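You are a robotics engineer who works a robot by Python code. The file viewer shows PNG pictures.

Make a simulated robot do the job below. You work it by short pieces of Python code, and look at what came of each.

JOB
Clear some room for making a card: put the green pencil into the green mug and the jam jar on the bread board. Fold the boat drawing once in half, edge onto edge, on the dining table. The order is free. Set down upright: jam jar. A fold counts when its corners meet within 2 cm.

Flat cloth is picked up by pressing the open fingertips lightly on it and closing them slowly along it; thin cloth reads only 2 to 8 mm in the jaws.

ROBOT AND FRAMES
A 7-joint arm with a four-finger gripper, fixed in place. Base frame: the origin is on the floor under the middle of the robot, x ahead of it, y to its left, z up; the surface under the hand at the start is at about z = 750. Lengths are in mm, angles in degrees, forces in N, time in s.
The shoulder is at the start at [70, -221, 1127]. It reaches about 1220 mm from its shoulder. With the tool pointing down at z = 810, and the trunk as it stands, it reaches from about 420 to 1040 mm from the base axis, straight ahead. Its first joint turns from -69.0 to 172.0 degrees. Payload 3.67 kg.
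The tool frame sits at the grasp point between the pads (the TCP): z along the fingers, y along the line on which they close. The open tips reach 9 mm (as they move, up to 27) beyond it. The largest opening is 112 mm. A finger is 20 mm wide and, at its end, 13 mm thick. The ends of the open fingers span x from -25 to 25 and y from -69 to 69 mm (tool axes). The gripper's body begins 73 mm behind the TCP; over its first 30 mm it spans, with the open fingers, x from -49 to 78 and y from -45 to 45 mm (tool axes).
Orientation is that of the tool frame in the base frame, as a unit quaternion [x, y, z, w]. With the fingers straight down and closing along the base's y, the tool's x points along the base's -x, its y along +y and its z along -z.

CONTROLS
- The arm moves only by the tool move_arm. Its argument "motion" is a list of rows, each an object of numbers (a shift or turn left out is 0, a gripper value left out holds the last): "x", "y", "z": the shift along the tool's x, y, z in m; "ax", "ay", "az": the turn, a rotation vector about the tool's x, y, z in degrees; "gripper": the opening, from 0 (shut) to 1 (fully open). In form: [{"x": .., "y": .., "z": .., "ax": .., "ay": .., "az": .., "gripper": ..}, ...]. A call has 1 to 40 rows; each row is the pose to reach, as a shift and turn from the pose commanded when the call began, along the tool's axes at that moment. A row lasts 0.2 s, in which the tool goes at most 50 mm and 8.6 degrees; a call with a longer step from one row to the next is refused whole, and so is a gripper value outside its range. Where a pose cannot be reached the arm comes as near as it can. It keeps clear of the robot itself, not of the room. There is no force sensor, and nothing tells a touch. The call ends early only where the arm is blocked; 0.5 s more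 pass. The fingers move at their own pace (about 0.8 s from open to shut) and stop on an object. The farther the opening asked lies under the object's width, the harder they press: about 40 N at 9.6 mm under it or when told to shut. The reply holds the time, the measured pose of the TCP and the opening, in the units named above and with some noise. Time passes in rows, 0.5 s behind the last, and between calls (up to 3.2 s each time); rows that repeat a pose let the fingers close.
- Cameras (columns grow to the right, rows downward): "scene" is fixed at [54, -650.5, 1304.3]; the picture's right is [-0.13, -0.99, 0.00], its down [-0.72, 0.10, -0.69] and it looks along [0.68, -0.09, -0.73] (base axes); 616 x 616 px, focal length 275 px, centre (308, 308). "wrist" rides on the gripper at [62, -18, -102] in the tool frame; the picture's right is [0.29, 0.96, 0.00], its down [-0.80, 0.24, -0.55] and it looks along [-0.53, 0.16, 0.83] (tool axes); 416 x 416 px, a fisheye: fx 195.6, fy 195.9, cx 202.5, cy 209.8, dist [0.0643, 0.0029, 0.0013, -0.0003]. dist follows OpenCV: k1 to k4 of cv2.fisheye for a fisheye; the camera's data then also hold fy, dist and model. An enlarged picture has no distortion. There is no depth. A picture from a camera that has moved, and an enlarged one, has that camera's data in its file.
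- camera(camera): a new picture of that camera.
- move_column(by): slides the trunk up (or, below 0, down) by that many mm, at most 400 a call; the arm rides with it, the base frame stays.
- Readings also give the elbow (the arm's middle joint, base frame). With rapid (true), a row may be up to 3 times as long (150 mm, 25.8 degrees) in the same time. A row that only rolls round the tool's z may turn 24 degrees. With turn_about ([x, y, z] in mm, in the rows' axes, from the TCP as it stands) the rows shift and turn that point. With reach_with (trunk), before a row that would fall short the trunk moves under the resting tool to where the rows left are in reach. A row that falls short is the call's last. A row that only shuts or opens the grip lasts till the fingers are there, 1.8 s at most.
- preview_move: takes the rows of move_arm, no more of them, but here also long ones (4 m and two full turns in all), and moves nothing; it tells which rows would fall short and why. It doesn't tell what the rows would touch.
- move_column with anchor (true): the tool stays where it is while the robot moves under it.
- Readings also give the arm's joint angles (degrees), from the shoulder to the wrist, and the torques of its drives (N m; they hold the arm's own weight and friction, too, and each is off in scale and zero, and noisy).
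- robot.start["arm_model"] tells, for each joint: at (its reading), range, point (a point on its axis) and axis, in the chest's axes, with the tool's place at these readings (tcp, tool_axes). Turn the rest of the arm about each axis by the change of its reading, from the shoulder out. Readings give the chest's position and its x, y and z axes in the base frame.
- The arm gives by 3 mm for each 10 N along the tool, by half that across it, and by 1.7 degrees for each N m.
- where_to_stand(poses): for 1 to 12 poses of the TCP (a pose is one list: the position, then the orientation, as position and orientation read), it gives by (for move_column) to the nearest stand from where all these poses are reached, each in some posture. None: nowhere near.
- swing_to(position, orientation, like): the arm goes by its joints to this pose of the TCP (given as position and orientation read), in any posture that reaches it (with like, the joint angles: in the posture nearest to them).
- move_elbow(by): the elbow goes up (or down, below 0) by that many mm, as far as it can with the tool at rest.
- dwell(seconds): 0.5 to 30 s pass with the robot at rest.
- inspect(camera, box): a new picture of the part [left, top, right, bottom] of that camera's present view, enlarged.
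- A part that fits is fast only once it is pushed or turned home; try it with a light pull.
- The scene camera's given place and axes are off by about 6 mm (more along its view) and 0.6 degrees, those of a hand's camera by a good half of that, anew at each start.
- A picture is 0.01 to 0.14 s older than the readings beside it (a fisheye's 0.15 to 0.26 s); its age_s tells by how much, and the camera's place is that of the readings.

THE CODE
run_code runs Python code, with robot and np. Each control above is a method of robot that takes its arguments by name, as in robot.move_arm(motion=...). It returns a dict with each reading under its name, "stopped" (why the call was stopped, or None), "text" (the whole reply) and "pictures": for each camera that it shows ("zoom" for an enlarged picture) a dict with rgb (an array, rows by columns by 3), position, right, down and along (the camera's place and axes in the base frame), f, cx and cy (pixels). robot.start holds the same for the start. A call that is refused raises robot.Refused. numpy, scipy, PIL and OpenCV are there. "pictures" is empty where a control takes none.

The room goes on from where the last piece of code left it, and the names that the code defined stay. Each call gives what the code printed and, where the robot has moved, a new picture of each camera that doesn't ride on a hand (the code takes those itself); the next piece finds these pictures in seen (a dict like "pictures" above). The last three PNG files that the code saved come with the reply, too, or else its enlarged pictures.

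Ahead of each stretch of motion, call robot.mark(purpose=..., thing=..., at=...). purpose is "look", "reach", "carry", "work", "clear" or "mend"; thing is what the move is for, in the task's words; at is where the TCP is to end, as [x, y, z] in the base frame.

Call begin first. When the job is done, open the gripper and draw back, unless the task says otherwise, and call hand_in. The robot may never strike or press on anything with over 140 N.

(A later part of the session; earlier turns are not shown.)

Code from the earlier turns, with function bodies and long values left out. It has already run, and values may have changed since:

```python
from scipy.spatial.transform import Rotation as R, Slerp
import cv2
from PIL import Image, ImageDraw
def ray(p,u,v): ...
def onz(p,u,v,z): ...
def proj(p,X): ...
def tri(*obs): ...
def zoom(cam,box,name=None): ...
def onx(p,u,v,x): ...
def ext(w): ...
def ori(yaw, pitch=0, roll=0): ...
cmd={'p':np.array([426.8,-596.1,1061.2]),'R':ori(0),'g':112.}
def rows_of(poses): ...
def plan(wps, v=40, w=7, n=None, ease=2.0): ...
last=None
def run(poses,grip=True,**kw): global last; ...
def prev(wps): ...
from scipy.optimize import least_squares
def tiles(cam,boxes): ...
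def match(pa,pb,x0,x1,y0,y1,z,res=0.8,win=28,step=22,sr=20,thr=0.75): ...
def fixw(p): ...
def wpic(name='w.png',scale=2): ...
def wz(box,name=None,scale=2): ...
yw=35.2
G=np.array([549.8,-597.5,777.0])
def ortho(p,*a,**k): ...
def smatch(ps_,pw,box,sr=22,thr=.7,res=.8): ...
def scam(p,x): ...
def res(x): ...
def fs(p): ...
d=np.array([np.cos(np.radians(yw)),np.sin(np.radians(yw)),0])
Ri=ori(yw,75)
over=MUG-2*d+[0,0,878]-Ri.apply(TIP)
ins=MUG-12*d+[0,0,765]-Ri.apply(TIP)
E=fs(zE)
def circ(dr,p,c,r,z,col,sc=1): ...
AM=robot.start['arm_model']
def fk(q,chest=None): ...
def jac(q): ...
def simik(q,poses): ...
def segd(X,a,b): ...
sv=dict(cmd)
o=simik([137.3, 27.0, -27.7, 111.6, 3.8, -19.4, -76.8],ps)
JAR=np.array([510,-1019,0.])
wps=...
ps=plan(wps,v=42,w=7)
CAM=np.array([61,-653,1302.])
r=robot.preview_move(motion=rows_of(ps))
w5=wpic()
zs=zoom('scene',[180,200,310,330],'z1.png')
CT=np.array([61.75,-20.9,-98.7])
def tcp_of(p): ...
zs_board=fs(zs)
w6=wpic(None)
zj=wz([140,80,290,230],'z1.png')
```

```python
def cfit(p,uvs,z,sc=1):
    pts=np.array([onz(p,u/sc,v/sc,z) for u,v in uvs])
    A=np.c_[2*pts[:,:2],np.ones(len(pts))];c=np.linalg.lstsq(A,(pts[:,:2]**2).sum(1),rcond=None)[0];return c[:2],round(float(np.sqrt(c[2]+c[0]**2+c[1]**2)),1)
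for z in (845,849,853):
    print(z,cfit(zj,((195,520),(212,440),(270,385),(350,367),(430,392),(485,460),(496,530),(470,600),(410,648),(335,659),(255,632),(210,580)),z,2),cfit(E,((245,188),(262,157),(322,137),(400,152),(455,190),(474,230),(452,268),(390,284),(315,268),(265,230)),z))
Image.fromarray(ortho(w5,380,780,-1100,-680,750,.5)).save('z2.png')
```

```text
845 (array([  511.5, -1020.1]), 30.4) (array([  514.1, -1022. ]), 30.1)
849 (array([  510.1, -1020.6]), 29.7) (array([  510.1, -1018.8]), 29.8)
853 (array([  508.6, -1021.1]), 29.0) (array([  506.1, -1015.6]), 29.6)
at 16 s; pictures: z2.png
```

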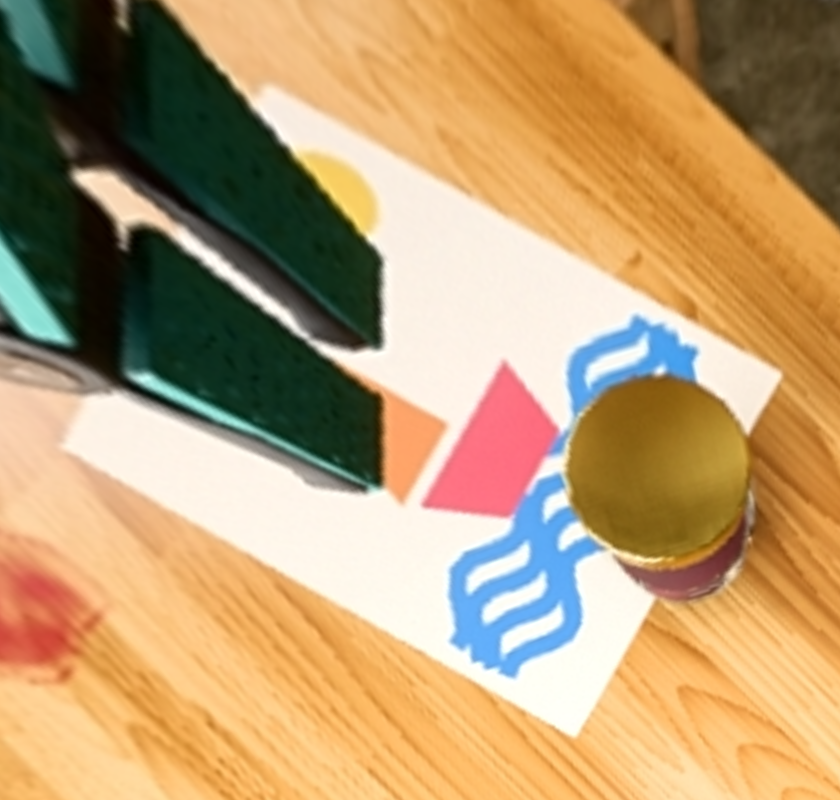

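```python
JG=np.array([510.3,-1020,823.])
robot.mark(purpose='reach',thing='jam jar',at=JG.tolist())
run(plan([(JG+[0,2,45],ori(0),100),(JG,ori(0),96)],v=25))
print(last['chest position'])
if np.linalg.norm(np.array(last['position'])-JG)<3.5:
    run([(JG,ori(0),72),(JG,ori(0),54)])
w6=wpic()
zs=zoom('scene',[380,230,490,340],'z1.png')
```

```text
t 18.8 pos [511.4, -1017.0, 827.3] err [1.1 3.  4.3] [-0.2  0.1  0.1] open 96.1 stopped None
  q [116.7, 39.3, -55.6, 62.4, 41.2, -59.1, -81.1] tau [35.5, -23.99, -10.81, -13.04, 0.2, 0.18, -0.09] elbow [421.4, -575.3, 1281.2]
[0.1, -22.0, 1129.3]
at 19 s; pictures: scene, w.png, z1.png
```

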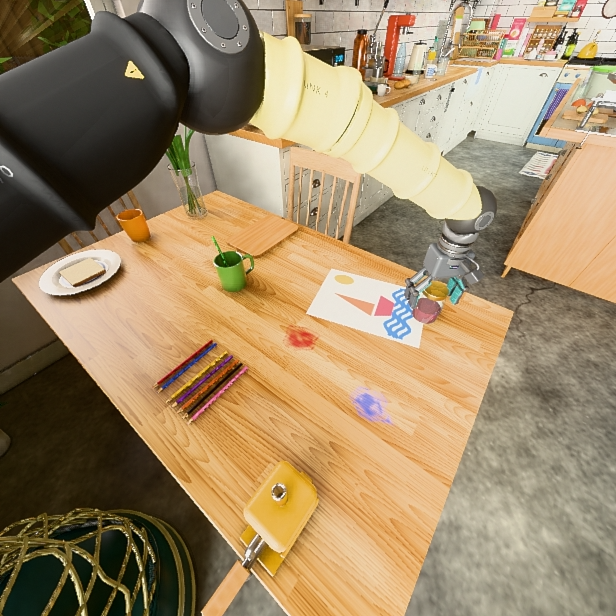

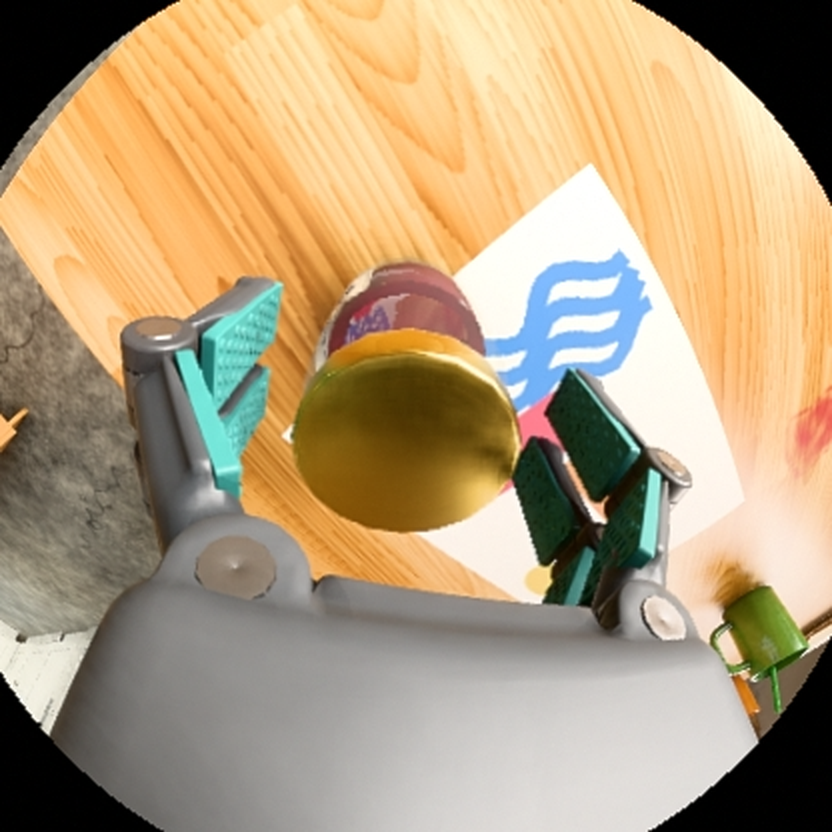

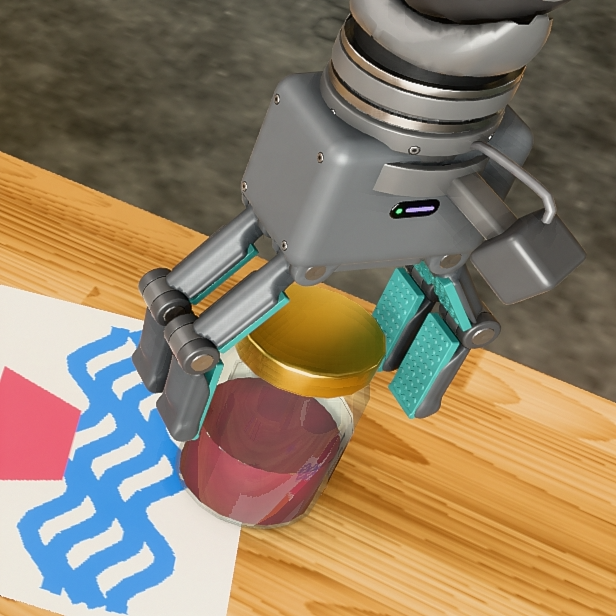

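```python
run([(JG,ori(0),76),(JG,ori(0),53)])
print(last['chest position'])
w6=wpic();print(tcp_of(w6))
zs=zoom('scene',[380,230,490,340],'z1.png')
BRD=np.array([940,-593,0.])
prev([(JG+[0,0,60],ori(0),0),((740,-830,900),ori(-10),0),(BRD+[0,0,880],ori(-20),0),(BRD+[0,0,836],ori(-20),0),(BRD+[0,0,920],ori(-20),0)])
```

```text
t 20.8 pos [510.3, -1018.3, 827.5] err [0.  1.7 4.5] [-0.1  0.1  0. ] open 64.8 stopped None
  q [115.6, 40.3, -54.9, 60.5, 41.0, -59.9, -80.6] tau [34.56, -22.3, -10.32, -12.85, 0.44, 0.26, -0.08] elbow [418.5, -581.9, 1271.8]
[-0.8, -15.8, 1127.6]
[  512.4 -1018.2   826.5]
every row is in reach
at 21 s; pictures: scene, w.png, z1.png
```

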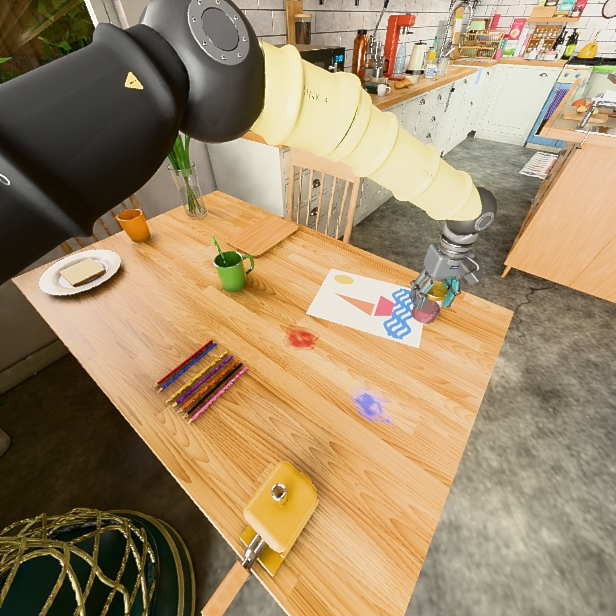

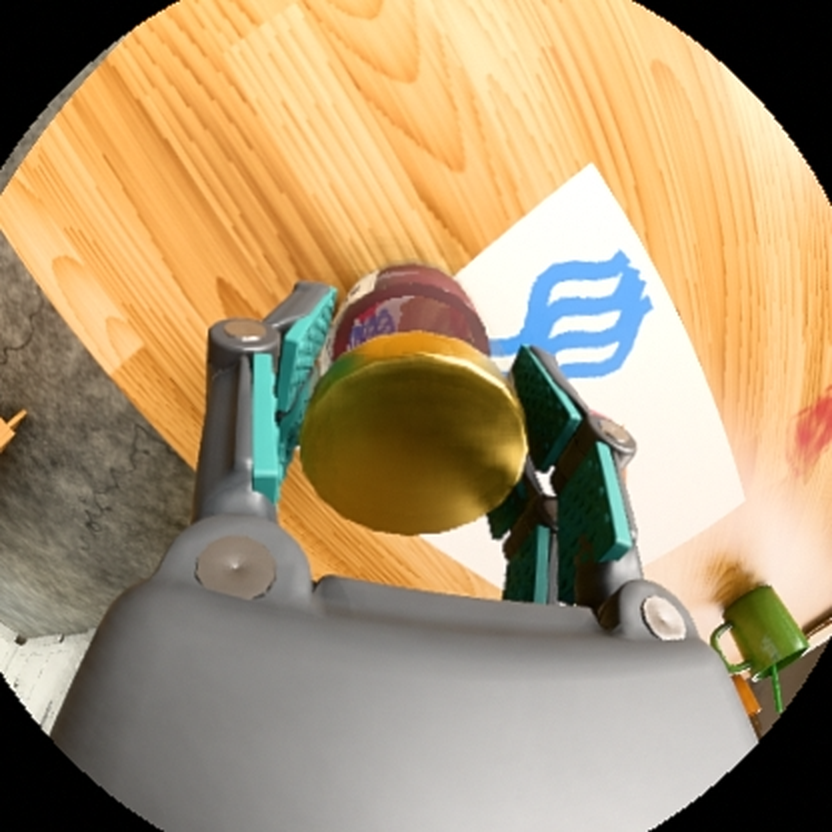

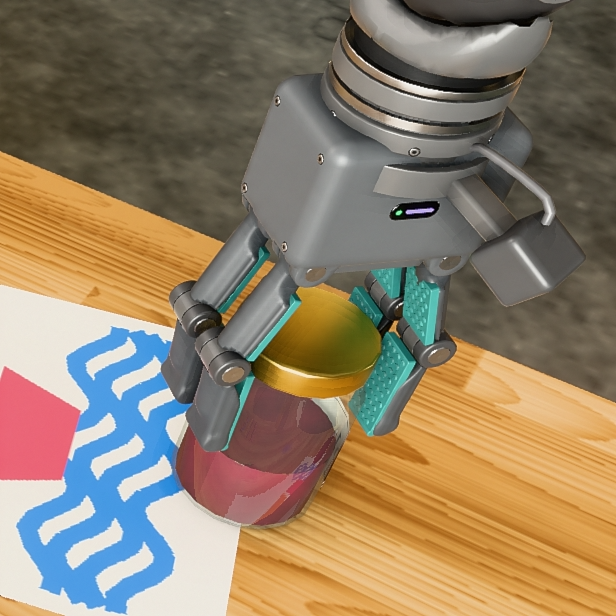

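```python
robot.mark(purpose='carry',thing='jam jar',at=[940,-593,839])
run(plan([(JG+[2,3,45],ori(0),53),((590,-945,905),ori(-4),53),((880,-650,900),ori(-18),53),(BRD+[0,0,872],ori(-20),53)],v=38,ease=3))
print(last['chest position'])
w7=wpic();print(tcp_of(w7))
zs=zoom('scene',[200,160,330,290],'z1.png')
zp=zoom('scene',[290,240,450,400],'z2.png')
```

```text
t 26.1 pos [939.9, -593.5, 873.4] err [-0.1 -0.5  1.4] [ 0.2  0.1 -0. ] open 64.8 stopped None
  q [103.6, 6.3, -49.8, 47.0, 49.8, -71.8, -21.4] tau [60.15, -7.14, -12.49, -13.09, 0.33, 0.23, -0.11] elbow [576.0, -306.6, 1223.6]
[0.4, -1.2, 1125.0]
[ 941.1 -592.6  873.2]
at 26 s; pictures: scene, w.png, z1.png, z2.png
```

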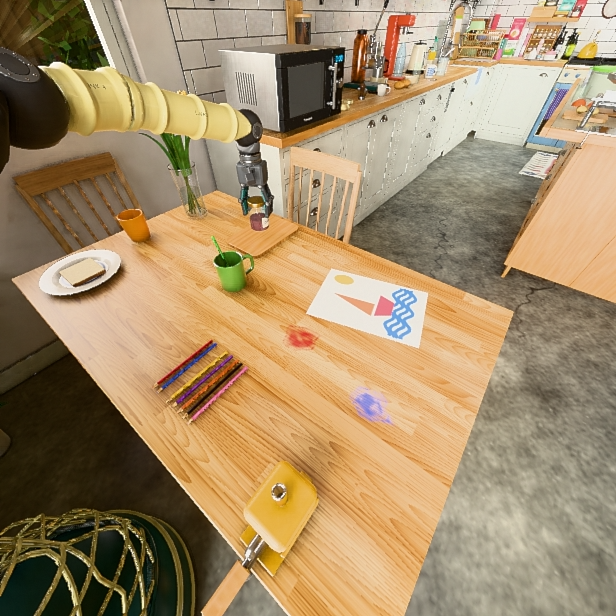

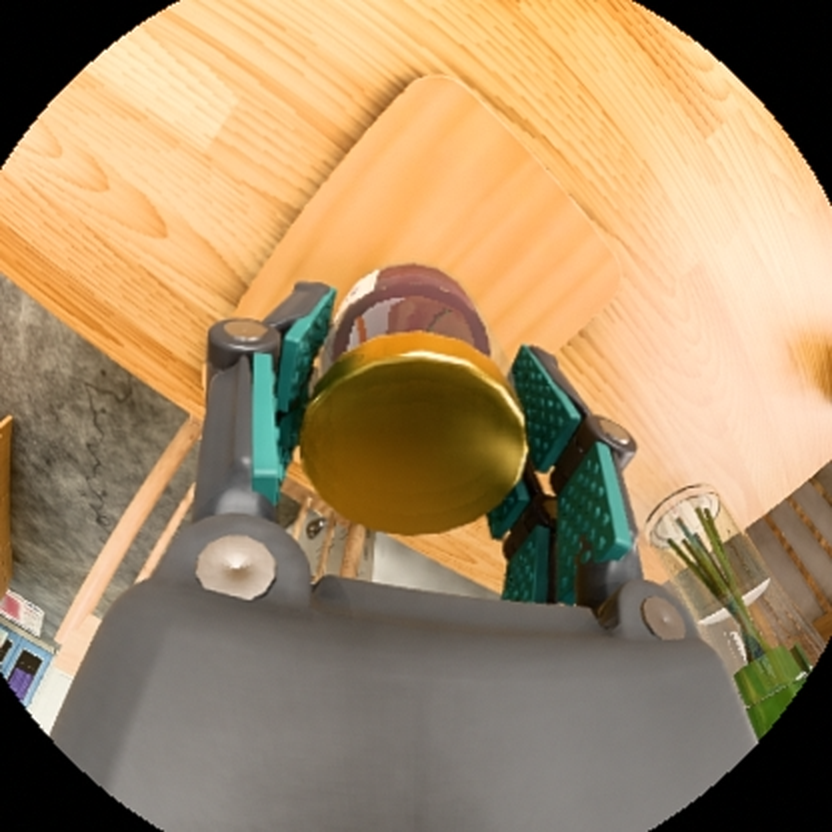

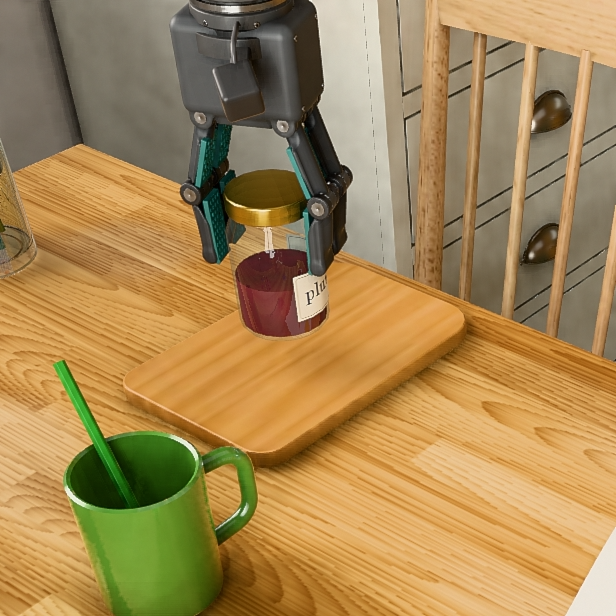

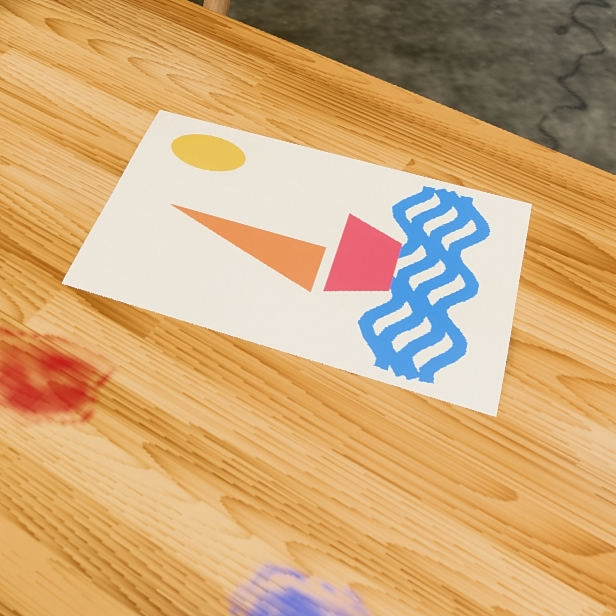

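```python
zb=wz([150,20,330,200],'z1.png')
ims=[]
for z in (762,):
    a=ortho(zb,780,980,-660,-440,z,.35);b=ortho(zs_board,780,980,-660,-440,z,.35)
    Image.fromarray(np.hstack([a,b])).save('z2.png')
def g(I):
    I=I[...,1].astype(np.float32);return cv2.GaussianBlur(I,(0,0),1.5)-cv2.GaussianBlur(I,(0,0),12)
for z in np.arange(758,770,1.):
    a=g(ortho(zb,845,915,-590,-520,z,.5));b=g(ortho(zs_board,845,915,-590,-520,z,.5));print(z,round(np.corrcoef(a.ravel(),b.ravel())[0,1],3),end='; ')
zk=fs(zoom('scene',[235,235,275,275],'z3.png'))
```

```text
758.0 0.113; 759.0 0.234; 760.0 0.418; 761.0 0.534; 762.0 0.542; 763.0 0.539; 764.0 0.479; 765.0 0.318; 766.0 0.096; 767.0 -0.118; 768.0 -0.276; 769.0 -0.333;
at 26 s; pictures: z1.png, z2.png, z3.png
```

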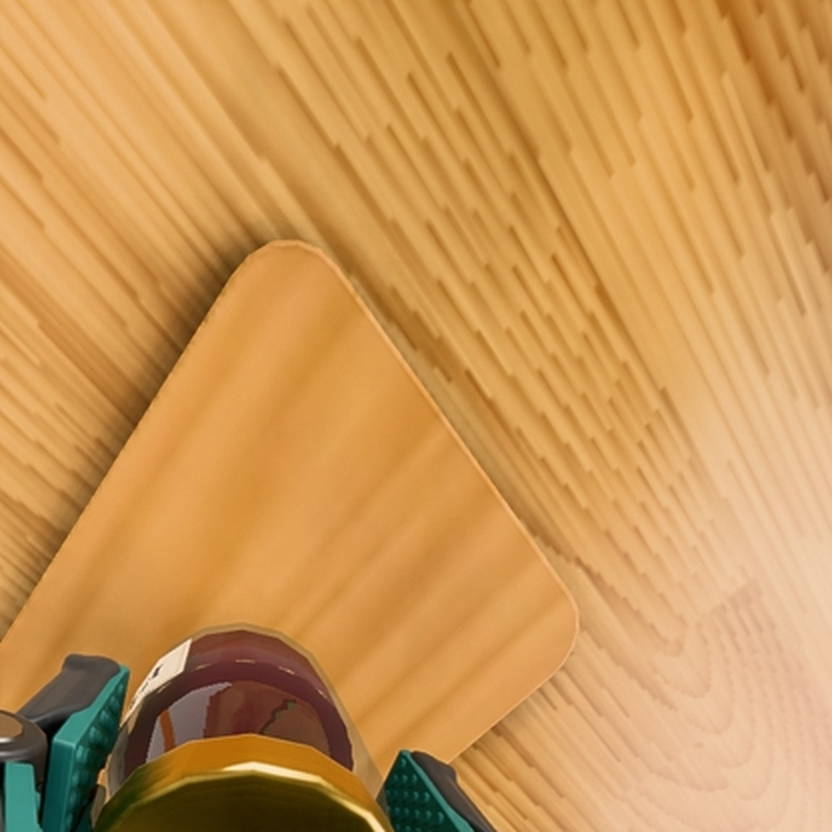

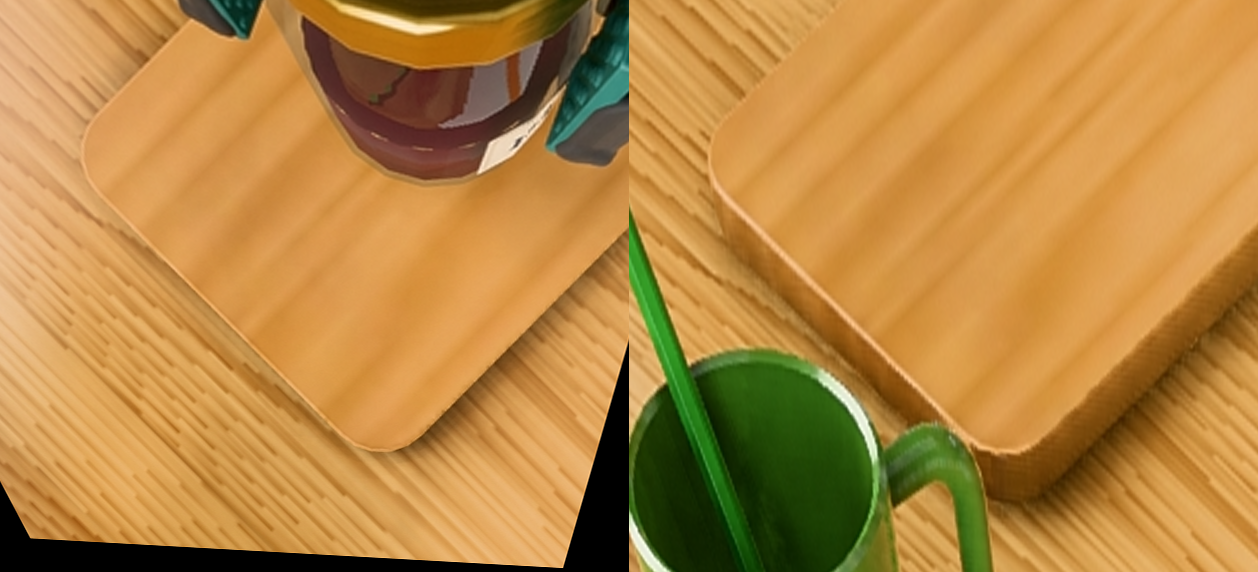

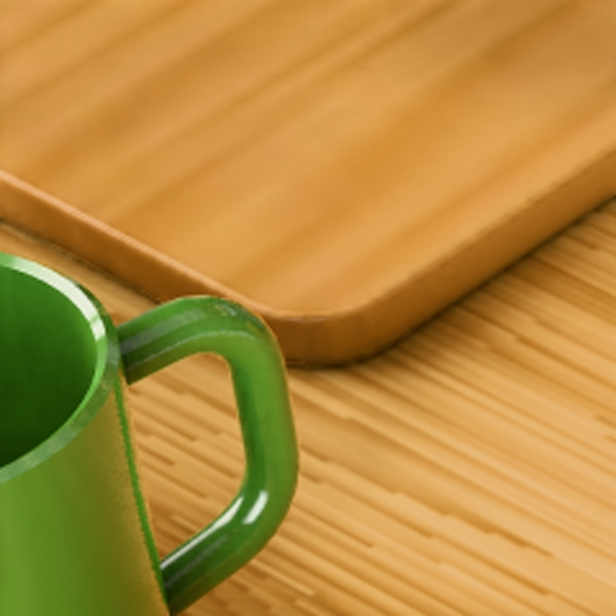

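```python
PJ=BRD+[0,0,837.5]
robot.mark(purpose='carry',thing='jam jar',at=PJ.tolist())
run(plan([(PJ,ori(-20),53)],v=12,ease=2))
robot.mark(purpose='clear',thing='jam jar',at=PJ.tolist())
run([(PJ,ori(-20),72),(PJ,ori(-20),92)])
w8=wpic();print(tcp_of(w8))
zs=zoom('scene',[200,160,330,290],'z1.png')
P_=fs(zp)
cs={n:onz(P_,u,v,750.5) for n,(u,v) in dict(A=(62,284),B=(160,110),C=(497,416),D=(531,204)).items()}
print(cs, sum(cs.values())/4)
```

```text
t 27.3 pos [940.9, -594.8, 840.3] err [ 0.9 -1.8  2.8] [ 0.   0.2 -0.1] open 64.8 stopped None
  q [100.8, 6.5, -50.1, 45.9, 51.5, -70.5, -21.5] tau [56.78, -5.47, -11.21, -9.89, 0.34, 0.01, -0.1] elbow [581.1, -308.2, 1203.6]
t 28.5 pos [940.5, -594.8, 838.3] err [ 0.5 -1.8  0.8] [ 0.1 -0.1 -0. ] open 91.9 stopped None
  q [100.9, 6.5, -49.9, 46.4, 51.7, -70.0, -21.9] tau [58.63, -6.39, -11.78, -11.57, 0.42, 0.29, -0.19] elbow [579.7, -309.2, 1203.7]
[ 940.9 -593.9  838.3]
{'A': array([ 555.6, -707.3,  750.5]), 'B': array([ 737.9, -810.4,  750.5]), 'C': array([ 411. , -965.9,  750.5]), 'D': array([  592.8, -1067.7,   750.5])} [ 574.3 -887.8  750.5]
at 29 s; pictures: scene, w.png, z1.png
```

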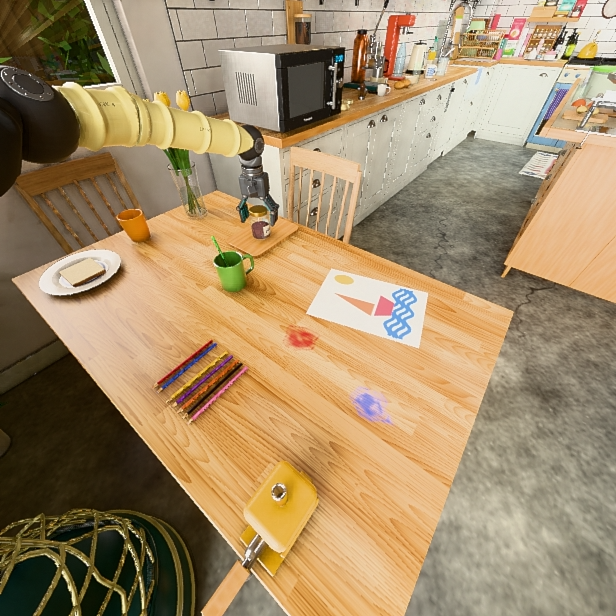

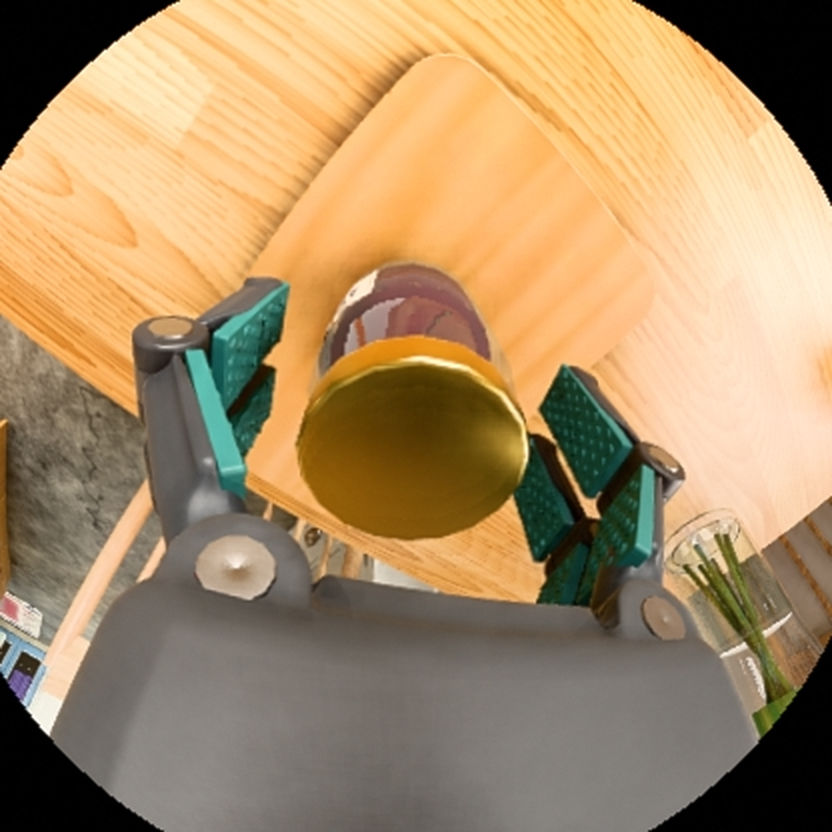

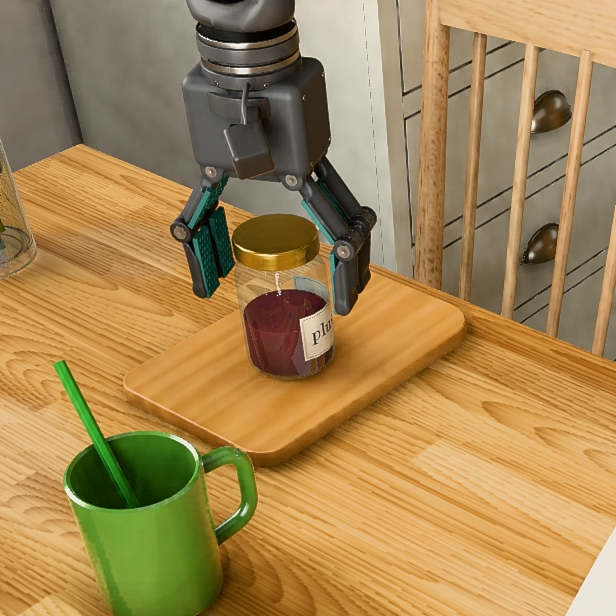

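```python
YP=-29.4
u_=np.array([np.cos(np.radians(YP)),np.sin(np.radians(YP)),0]);v_=np.array([-u_[1],u_[0],0]);Z=np.array([0,0,1.])
M=np.array([574.6,-888.3,0])
robot.mark(purpose='reach',thing='boat drawing',at=[574.6,-888.3,772])
run(plan([(PJ+[-5,2,45],ori(-20),92),((880,-625,905),ori(-22),90),((640,-835,855),ori(-28),76),(M+800*Z,ori(YP),72)],v=36,ease=3))
print(last['chest position'])
w9=wpic();print(tcp_of(w9))
Image.fromarray(ortho(w9,380,780,-1100,-680,750.5,.5)).save('z2.png')
```

```text
t 32.9 pos [574.7, -888.6, 801.5] err [ 0.1 -0.3  1.5] [ 0.  0. -0.] open 72.0 stopped None
  q [112.2, 27.2, -54.3, 74.2, 52.1, -55.7, -53.4] tau [40.87, -16.57, -13.35, -10.79, 0.36, 0.31, -0.13] elbow [495.4, -486.6, 1277.3]
[-0.3, -0.6, 1125.3]
[ 575.6 -888.4  800.6]
at 33 s; pictures: scene, w.png, z2.png
```

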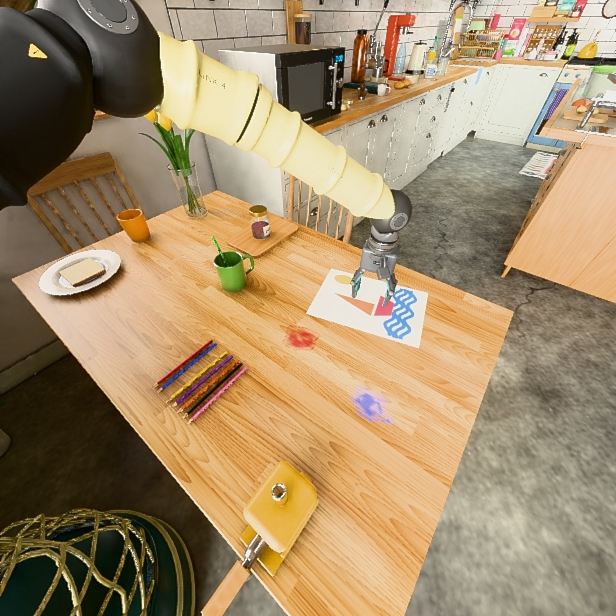

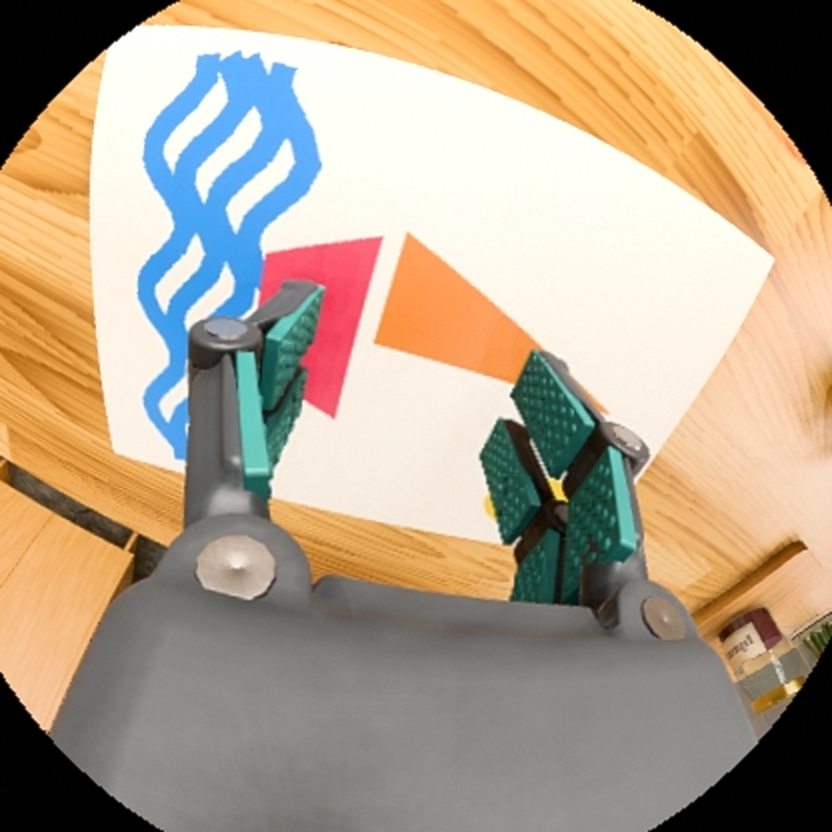

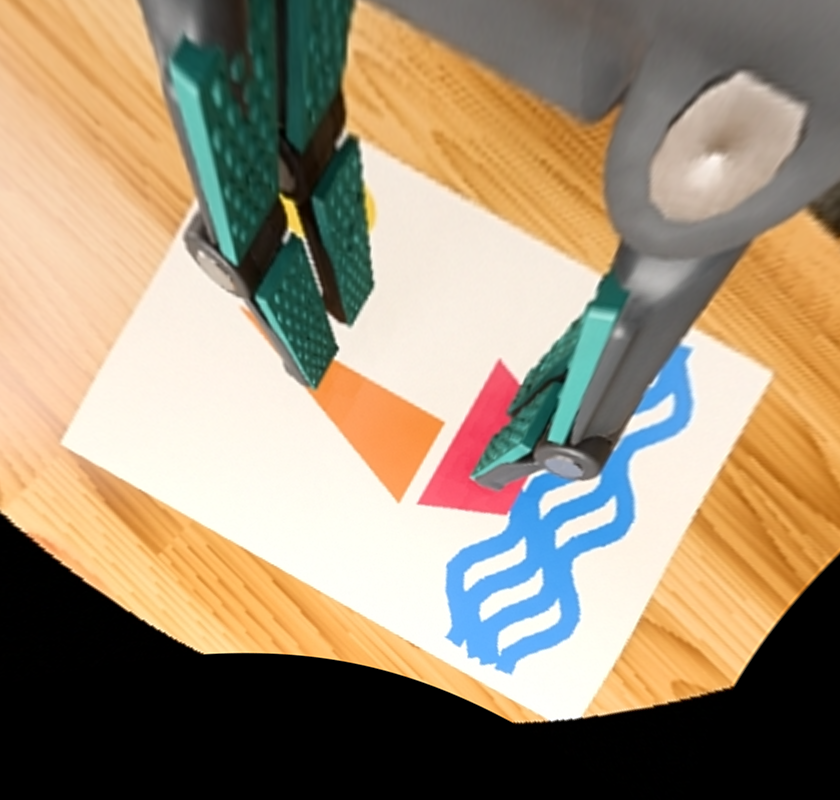

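```python
za=wz([340,90,410,170]);zd=wz([25,190,95,260]);zc=wz([30,0,110,70]);zm=wz([110,90,290,230])
Image.fromarray(np.vstack([np.hstack([za['rgb'],zd['rgb']]),np.hstack([zc['rgb'],zm['rgb']])])).resize((1248,1248),Image.LANCZOS).save('z1.png')
for z in (746,748,750,752):
    print(z,[onz(w9,u/2,v/2,z) for u,v in ((775,259),(112,452))], np.linalg.norm(onz(w9,775/2,259/2,z)-onz(w9,112/2,452/2,z)))
m=match(w5,w9,330,760,-1180,-650,750,thr=.75,sr=12)
Xa=np.array([a[0] for a in m]);Xb=np.array([a[1] for a in m]);print(len(m))
A_=np.zeros((2*len(m),4));c0=Xa.mean(0);r0=Xa-c0
A_[0::2,0]=1;A_[1::2,1]=1;A_[0::2,2]=r0[:,0];A_[1::2,2]=r0[:,1];A_[0::2,3]=-r0[:,1];A_[1::2,3]=r0[:,0]
b_=(Xb-Xa)[:,:2].ravel();s=least_squares(lambda x:A_@x-b_,np.zeros(4),loss='soft_l1',f_scale=.5);print(np.round(s.x,4).tolist(),c0,np.std(s.fun))
```

```text
746 [array([ 559.6, -704.9,  746. ]), array([  595.5, -1073.7,   746. ])] 370.561373990838
748 [array([ 559. , -707.2,  748. ]), array([  594.4, -1071.2,   748. ])] 365.7301098047727
750 [array([ 558.4, -709.4,  750. ]), array([  593.3, -1068.6,   750. ])] 360.898845618707
752 [array([ 557.8, -711.6,  752. ]), array([  592.2, -1066. ,   752. ])] 356.0675814326418
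1
[-0.9652, 1.922, 0.0, 0.0] [ 728.  -893.2  750. ] 8.141724516796955e-10
at 33 s; pictures: z1.png
```

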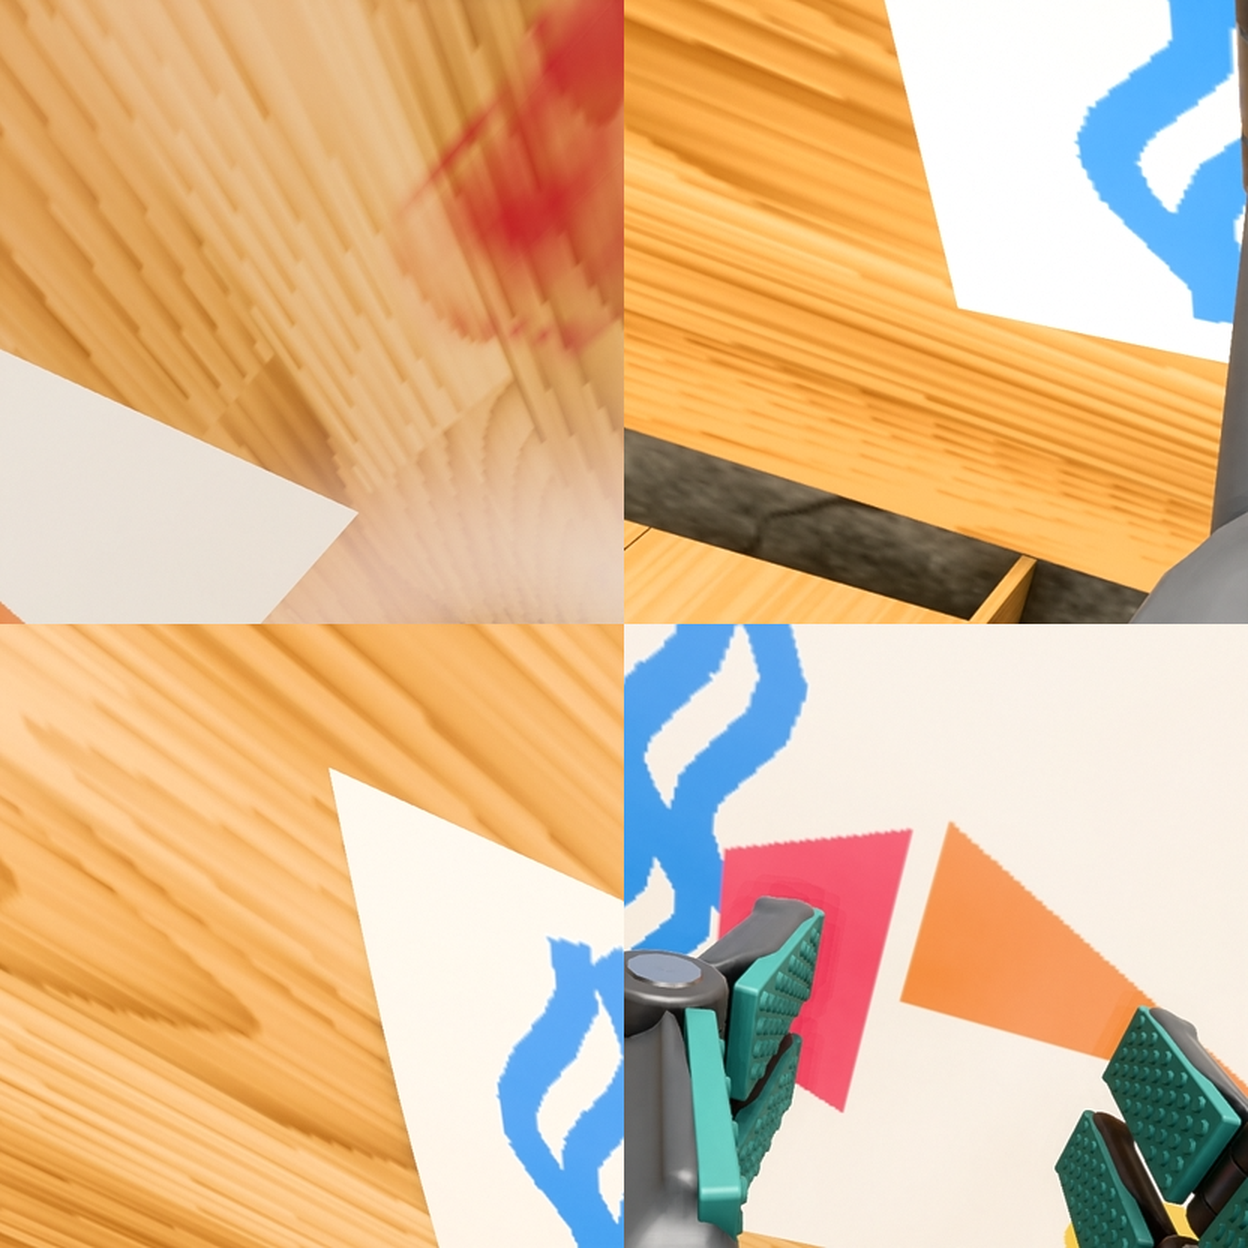

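```python
for z in (748,749,750,751):
    a=onz(za,358/1.5,513/1.5,z);dd=onz(zd,(957-624)/1.5,308/1.5,z);c=onz(zc,328/1.5,(767-624)/1.5,z)
    print(z,a,c,dd,round(np.linalg.norm(a-c),1),round(np.linalg.norm(c-dd),1),(a+dd)/2,np.degrees(np.arctan2(*(dd-c)[1::-1])).round(2),np.degrees(np.arctan2(*(a-c)[1::-1])).round(2))
feat=dict(hull_near=(912,829),hull_far=(843,1112),sail_near=(950,822),sail_far=(901,1000))
for n,(u,v) in feat.items():
    X=onz(zm,(u-624)/1.5,(v-624)/1.5,749.5);print(n,X,'u,v',round((X-M)@u_,1),round((X-M)@v_,1))
print(tri((zm,(912-624)/1.5,(829-624)/1.5),(zj,716/2,572/2)),tri((zm,(843-624)/1.5,(1112-624)/1.5),(zj,507/2,724/2)))
```

```text
748 [ 559.3 -707.5  748. ] [ 411.7 -967.   748. ] [  595.2 -1070.3   748. ] 298.6 210.6 [ 577.3 -888.9  748. ] -29.37 60.36
749 [ 559.  -708.6  749. ] [ 412.4 -966.4  749. ] [  594.7 -1069.    749. ] 296.6 209.2 [ 576.9 -888.8  749. ] -29.37 60.36
750 [ 558.7 -709.7  750. ] [ 413.  -965.8  750. ] [  594.1 -1067.7   750. ] 294.6 207.8 [ 576.4 -888.7  750. ] -29.37 60.36
751 [ 558.4 -710.8  751. ] [ 413.7 -965.2  751. ] [  593.6 -1066.4   751. ] 292.6 206.5 [ 576.  -888.6  751. ] -29.37 60.36
hull_near [ 528.3 -888.2  749.5] u,v -40.4 -22.7
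hull_far [ 601.5 -929.6  749.5] u,v 43.8 -22.8
sail_near [ 528.8 -879.1  749.5] u,v -44.4 -14.5
sail_far [ 569.3 -902.   749.5] u,v 2.1 -14.5
(array([ 528.1, -888.3,  747.3]), [0.4, 0.4]) (array([ 602.2, -930.2,  747.6]), [0.5, 0.5])
at 33 s; pictures: none, as the robot has not moved
```

```python
ZT=748.2
def ptip(w,press,xy=None): return (M if xy is None else xy)+Z*(ZT+ext(w)-press)
robot.mark(purpose='reach',thing='boat drawing',at=ptip(72,2).tolist())
run(plan([(ptip(72,2),ori(YP),72)],v=10,ease=2))
w10=wpic(None);print(tcp_of(w10))
robot.mark(purpose='work',thing='boat drawing',at=ptip(0,2).tolist())
run([(ptip(w,2),ori(YP),w) for w in np.arange(68,43,-4.)])
w11=wpic();print(tcp_of(w11))
zs=fs(zoom('scene',[295,235,445,385],'z1.png'))
```

```text
t 34.3 pos [575.6, -889.1, 772.8] err [ 1.  -0.8  3.5] [-0.  -0.1 -0. ] open 72.0 stopped None
  q [110.2, 28.4, -52.2, 73.2, 52.3, -54.0, -53.3] tau [37.53, -14.58, -10.54, -8.66, 0.35, 0.12, -0.03] elbow [494.1, -493.5, 1257.7]
[ 575.3 -888.9  773.7]
t 37.3 pos [574.2, -888.8, 777.6] err [-0.4 -0.5  4.8] [ 0.3 -0.2  0.2] open 44.9 stopped None
  q [110.8, 28.4, -52.3, 73.4, 52.1, -54.3, -53.4] tau [35.22, -13.82, -10.0, -8.24, 0.25, 0.53, 0.02] elbow [490.5, -498.1, 1263.2]
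[ 574.9 -888.3  777.4]
at 37 s; pictures: scene, w.png, z1.png
```

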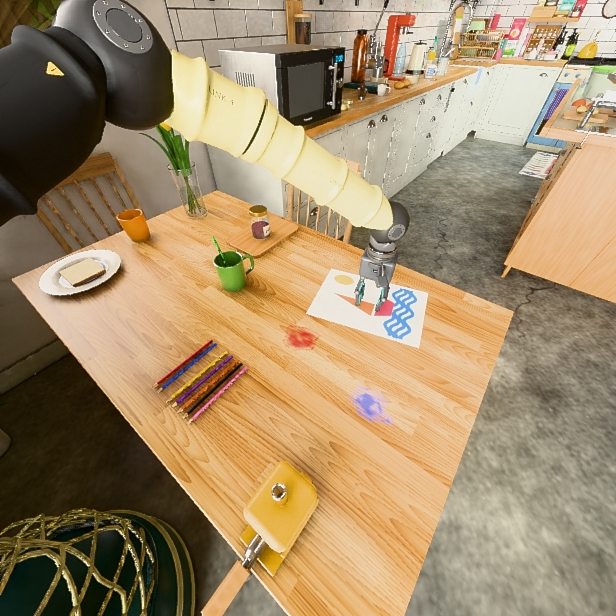

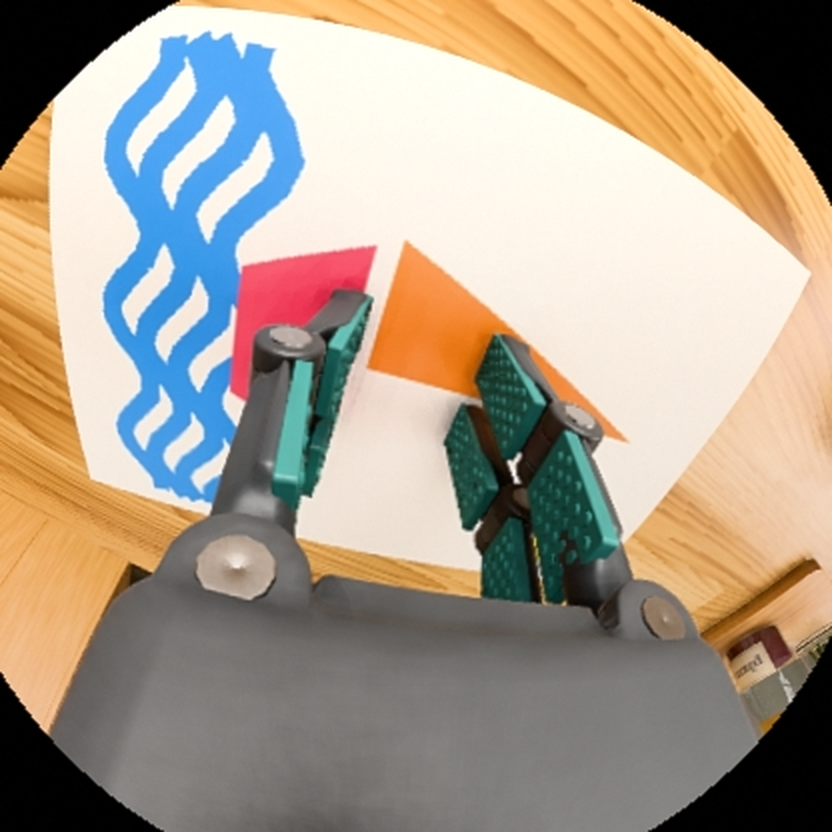

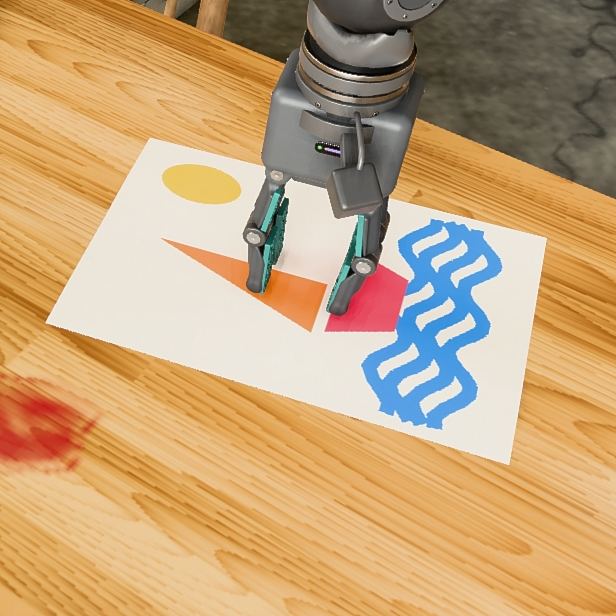

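```python
print({n:onz(zs,u,v,750.5) for n,(u,v) in dict(A=(46,323),B=(151,138),C=(510,464),D=(546,238)).items()})
print(cs)
zt=fs(zoom('scene',[345,275,395,325],'z1.png'))
zm2=wz([150,120,280,250],'z2.png',3)
zm3=zm2
```

```text
{'A': array([ 556. , -707.6,  750.5]), 'B': array([ 737.7, -811. ,  750.5]), 'C': array([ 411.2, -966.2,  750.5]), 'D': array([  592.9, -1067.8,   750.5])}
{'A': array([ 555.6, -707.3,  750.5]), 'B': array([ 737.9, -810.4,  750.5]), 'C': array([ 411. , -965.9,  750.5]), 'D': array([  592.8, -1067.7,   750.5])}
at 37 s; pictures: z1.png, z2.png
```

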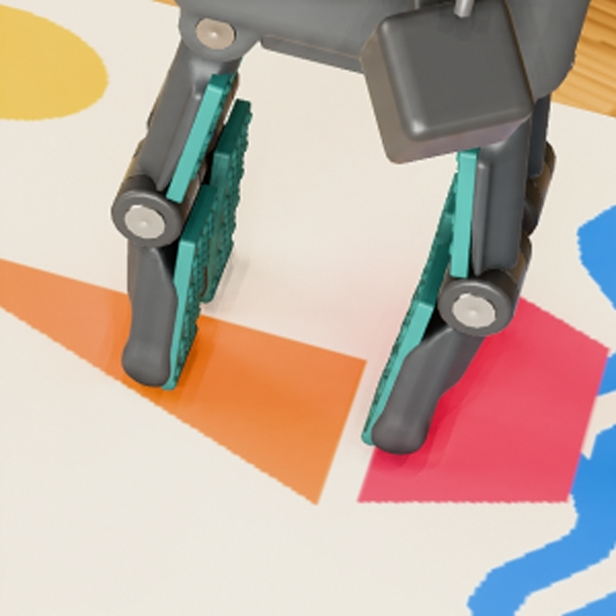

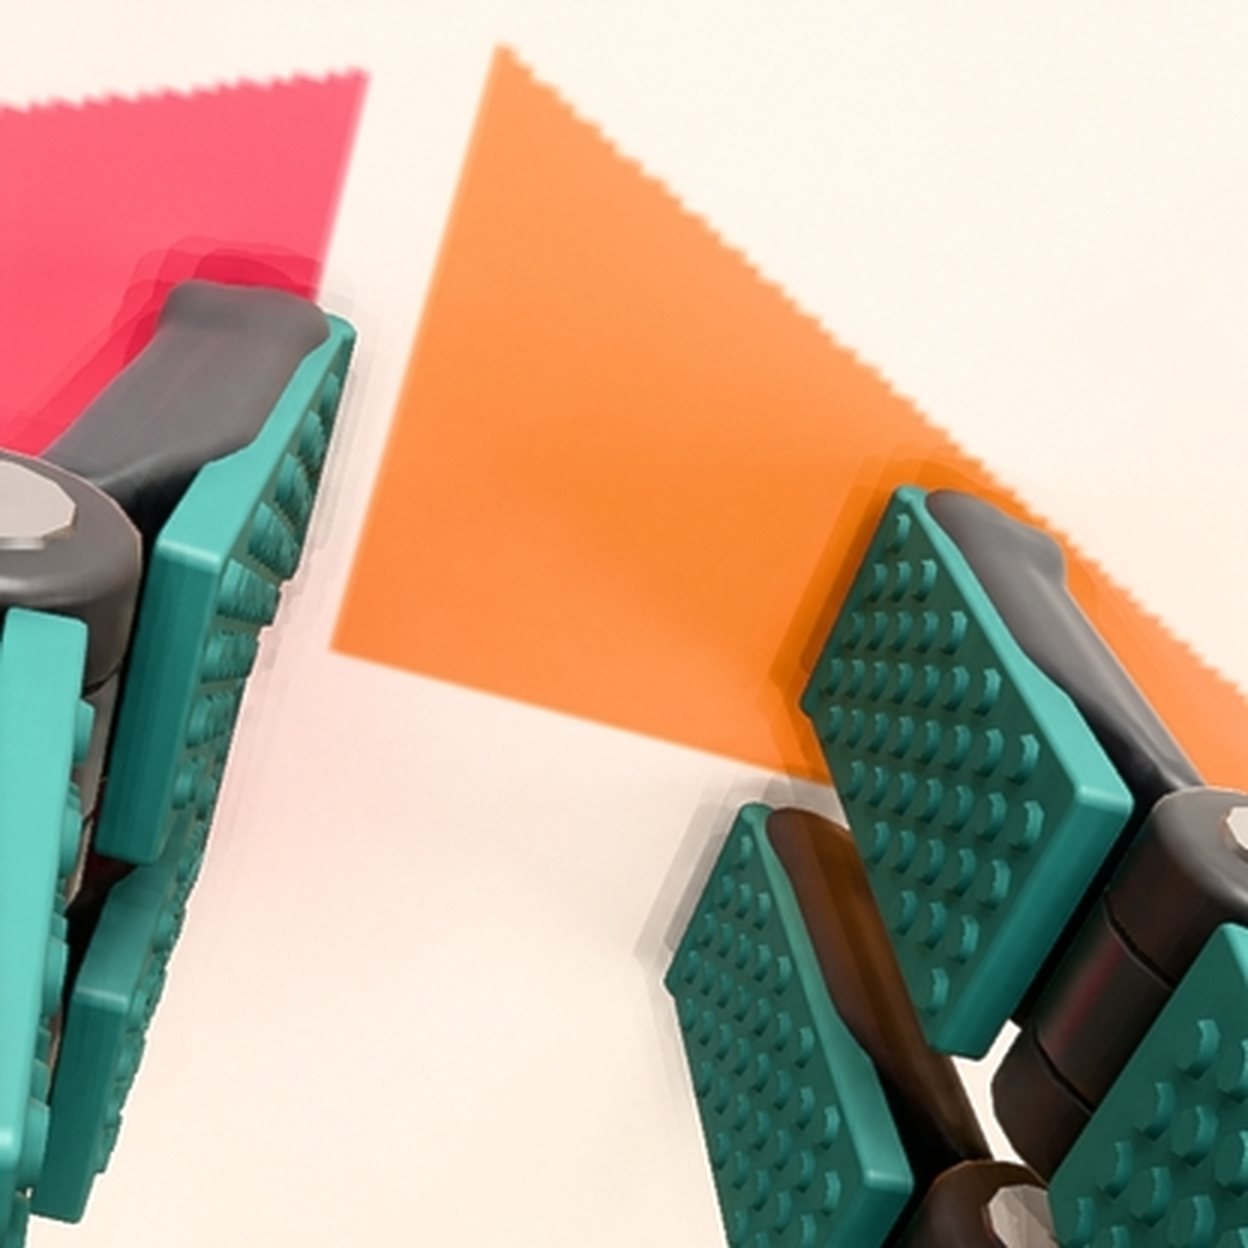

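```python
ZT=750.2
M1=M-12*u_
robot.mark(purpose='mend',thing='boat drawing',at=ptip(44,1.5,M1).tolist())
run([(ptip(44,1.5),ori(YP),44)]+[(ptip(44,1.5,M-k*u_),ori(YP),44) for k in (2,5,8,11,12)])
w12=wpic();print(tcp_of(w12))
zs=fs(zoom('scene',[295,235,445,385],'z1.png'))
def corners(p,z=750.5):
    I=p['rgb'].astype(int);m=((I.min(2)>185)&(I.max(2)-I.min(2)<40)).astype(np.uint8)
    return m
```

```text
t 38.9 pos [566.2, -882.5, 777.1] err [ 2.1 -0.1  1.8] [-0.  -0.1  0.1] open 44.1 stopped None
  q [111.2, 27.7, -52.8, 75.7, 53.2, -53.2, -54.9] tau [37.59, -15.45, -11.94, -8.36, 0.16, 0.04, -0.16] elbow [496.3, -487.7, 1269.8]
[ 565.8 -883.   778.1]
at 39 s; pictures: scene, w.png, z1.png
```

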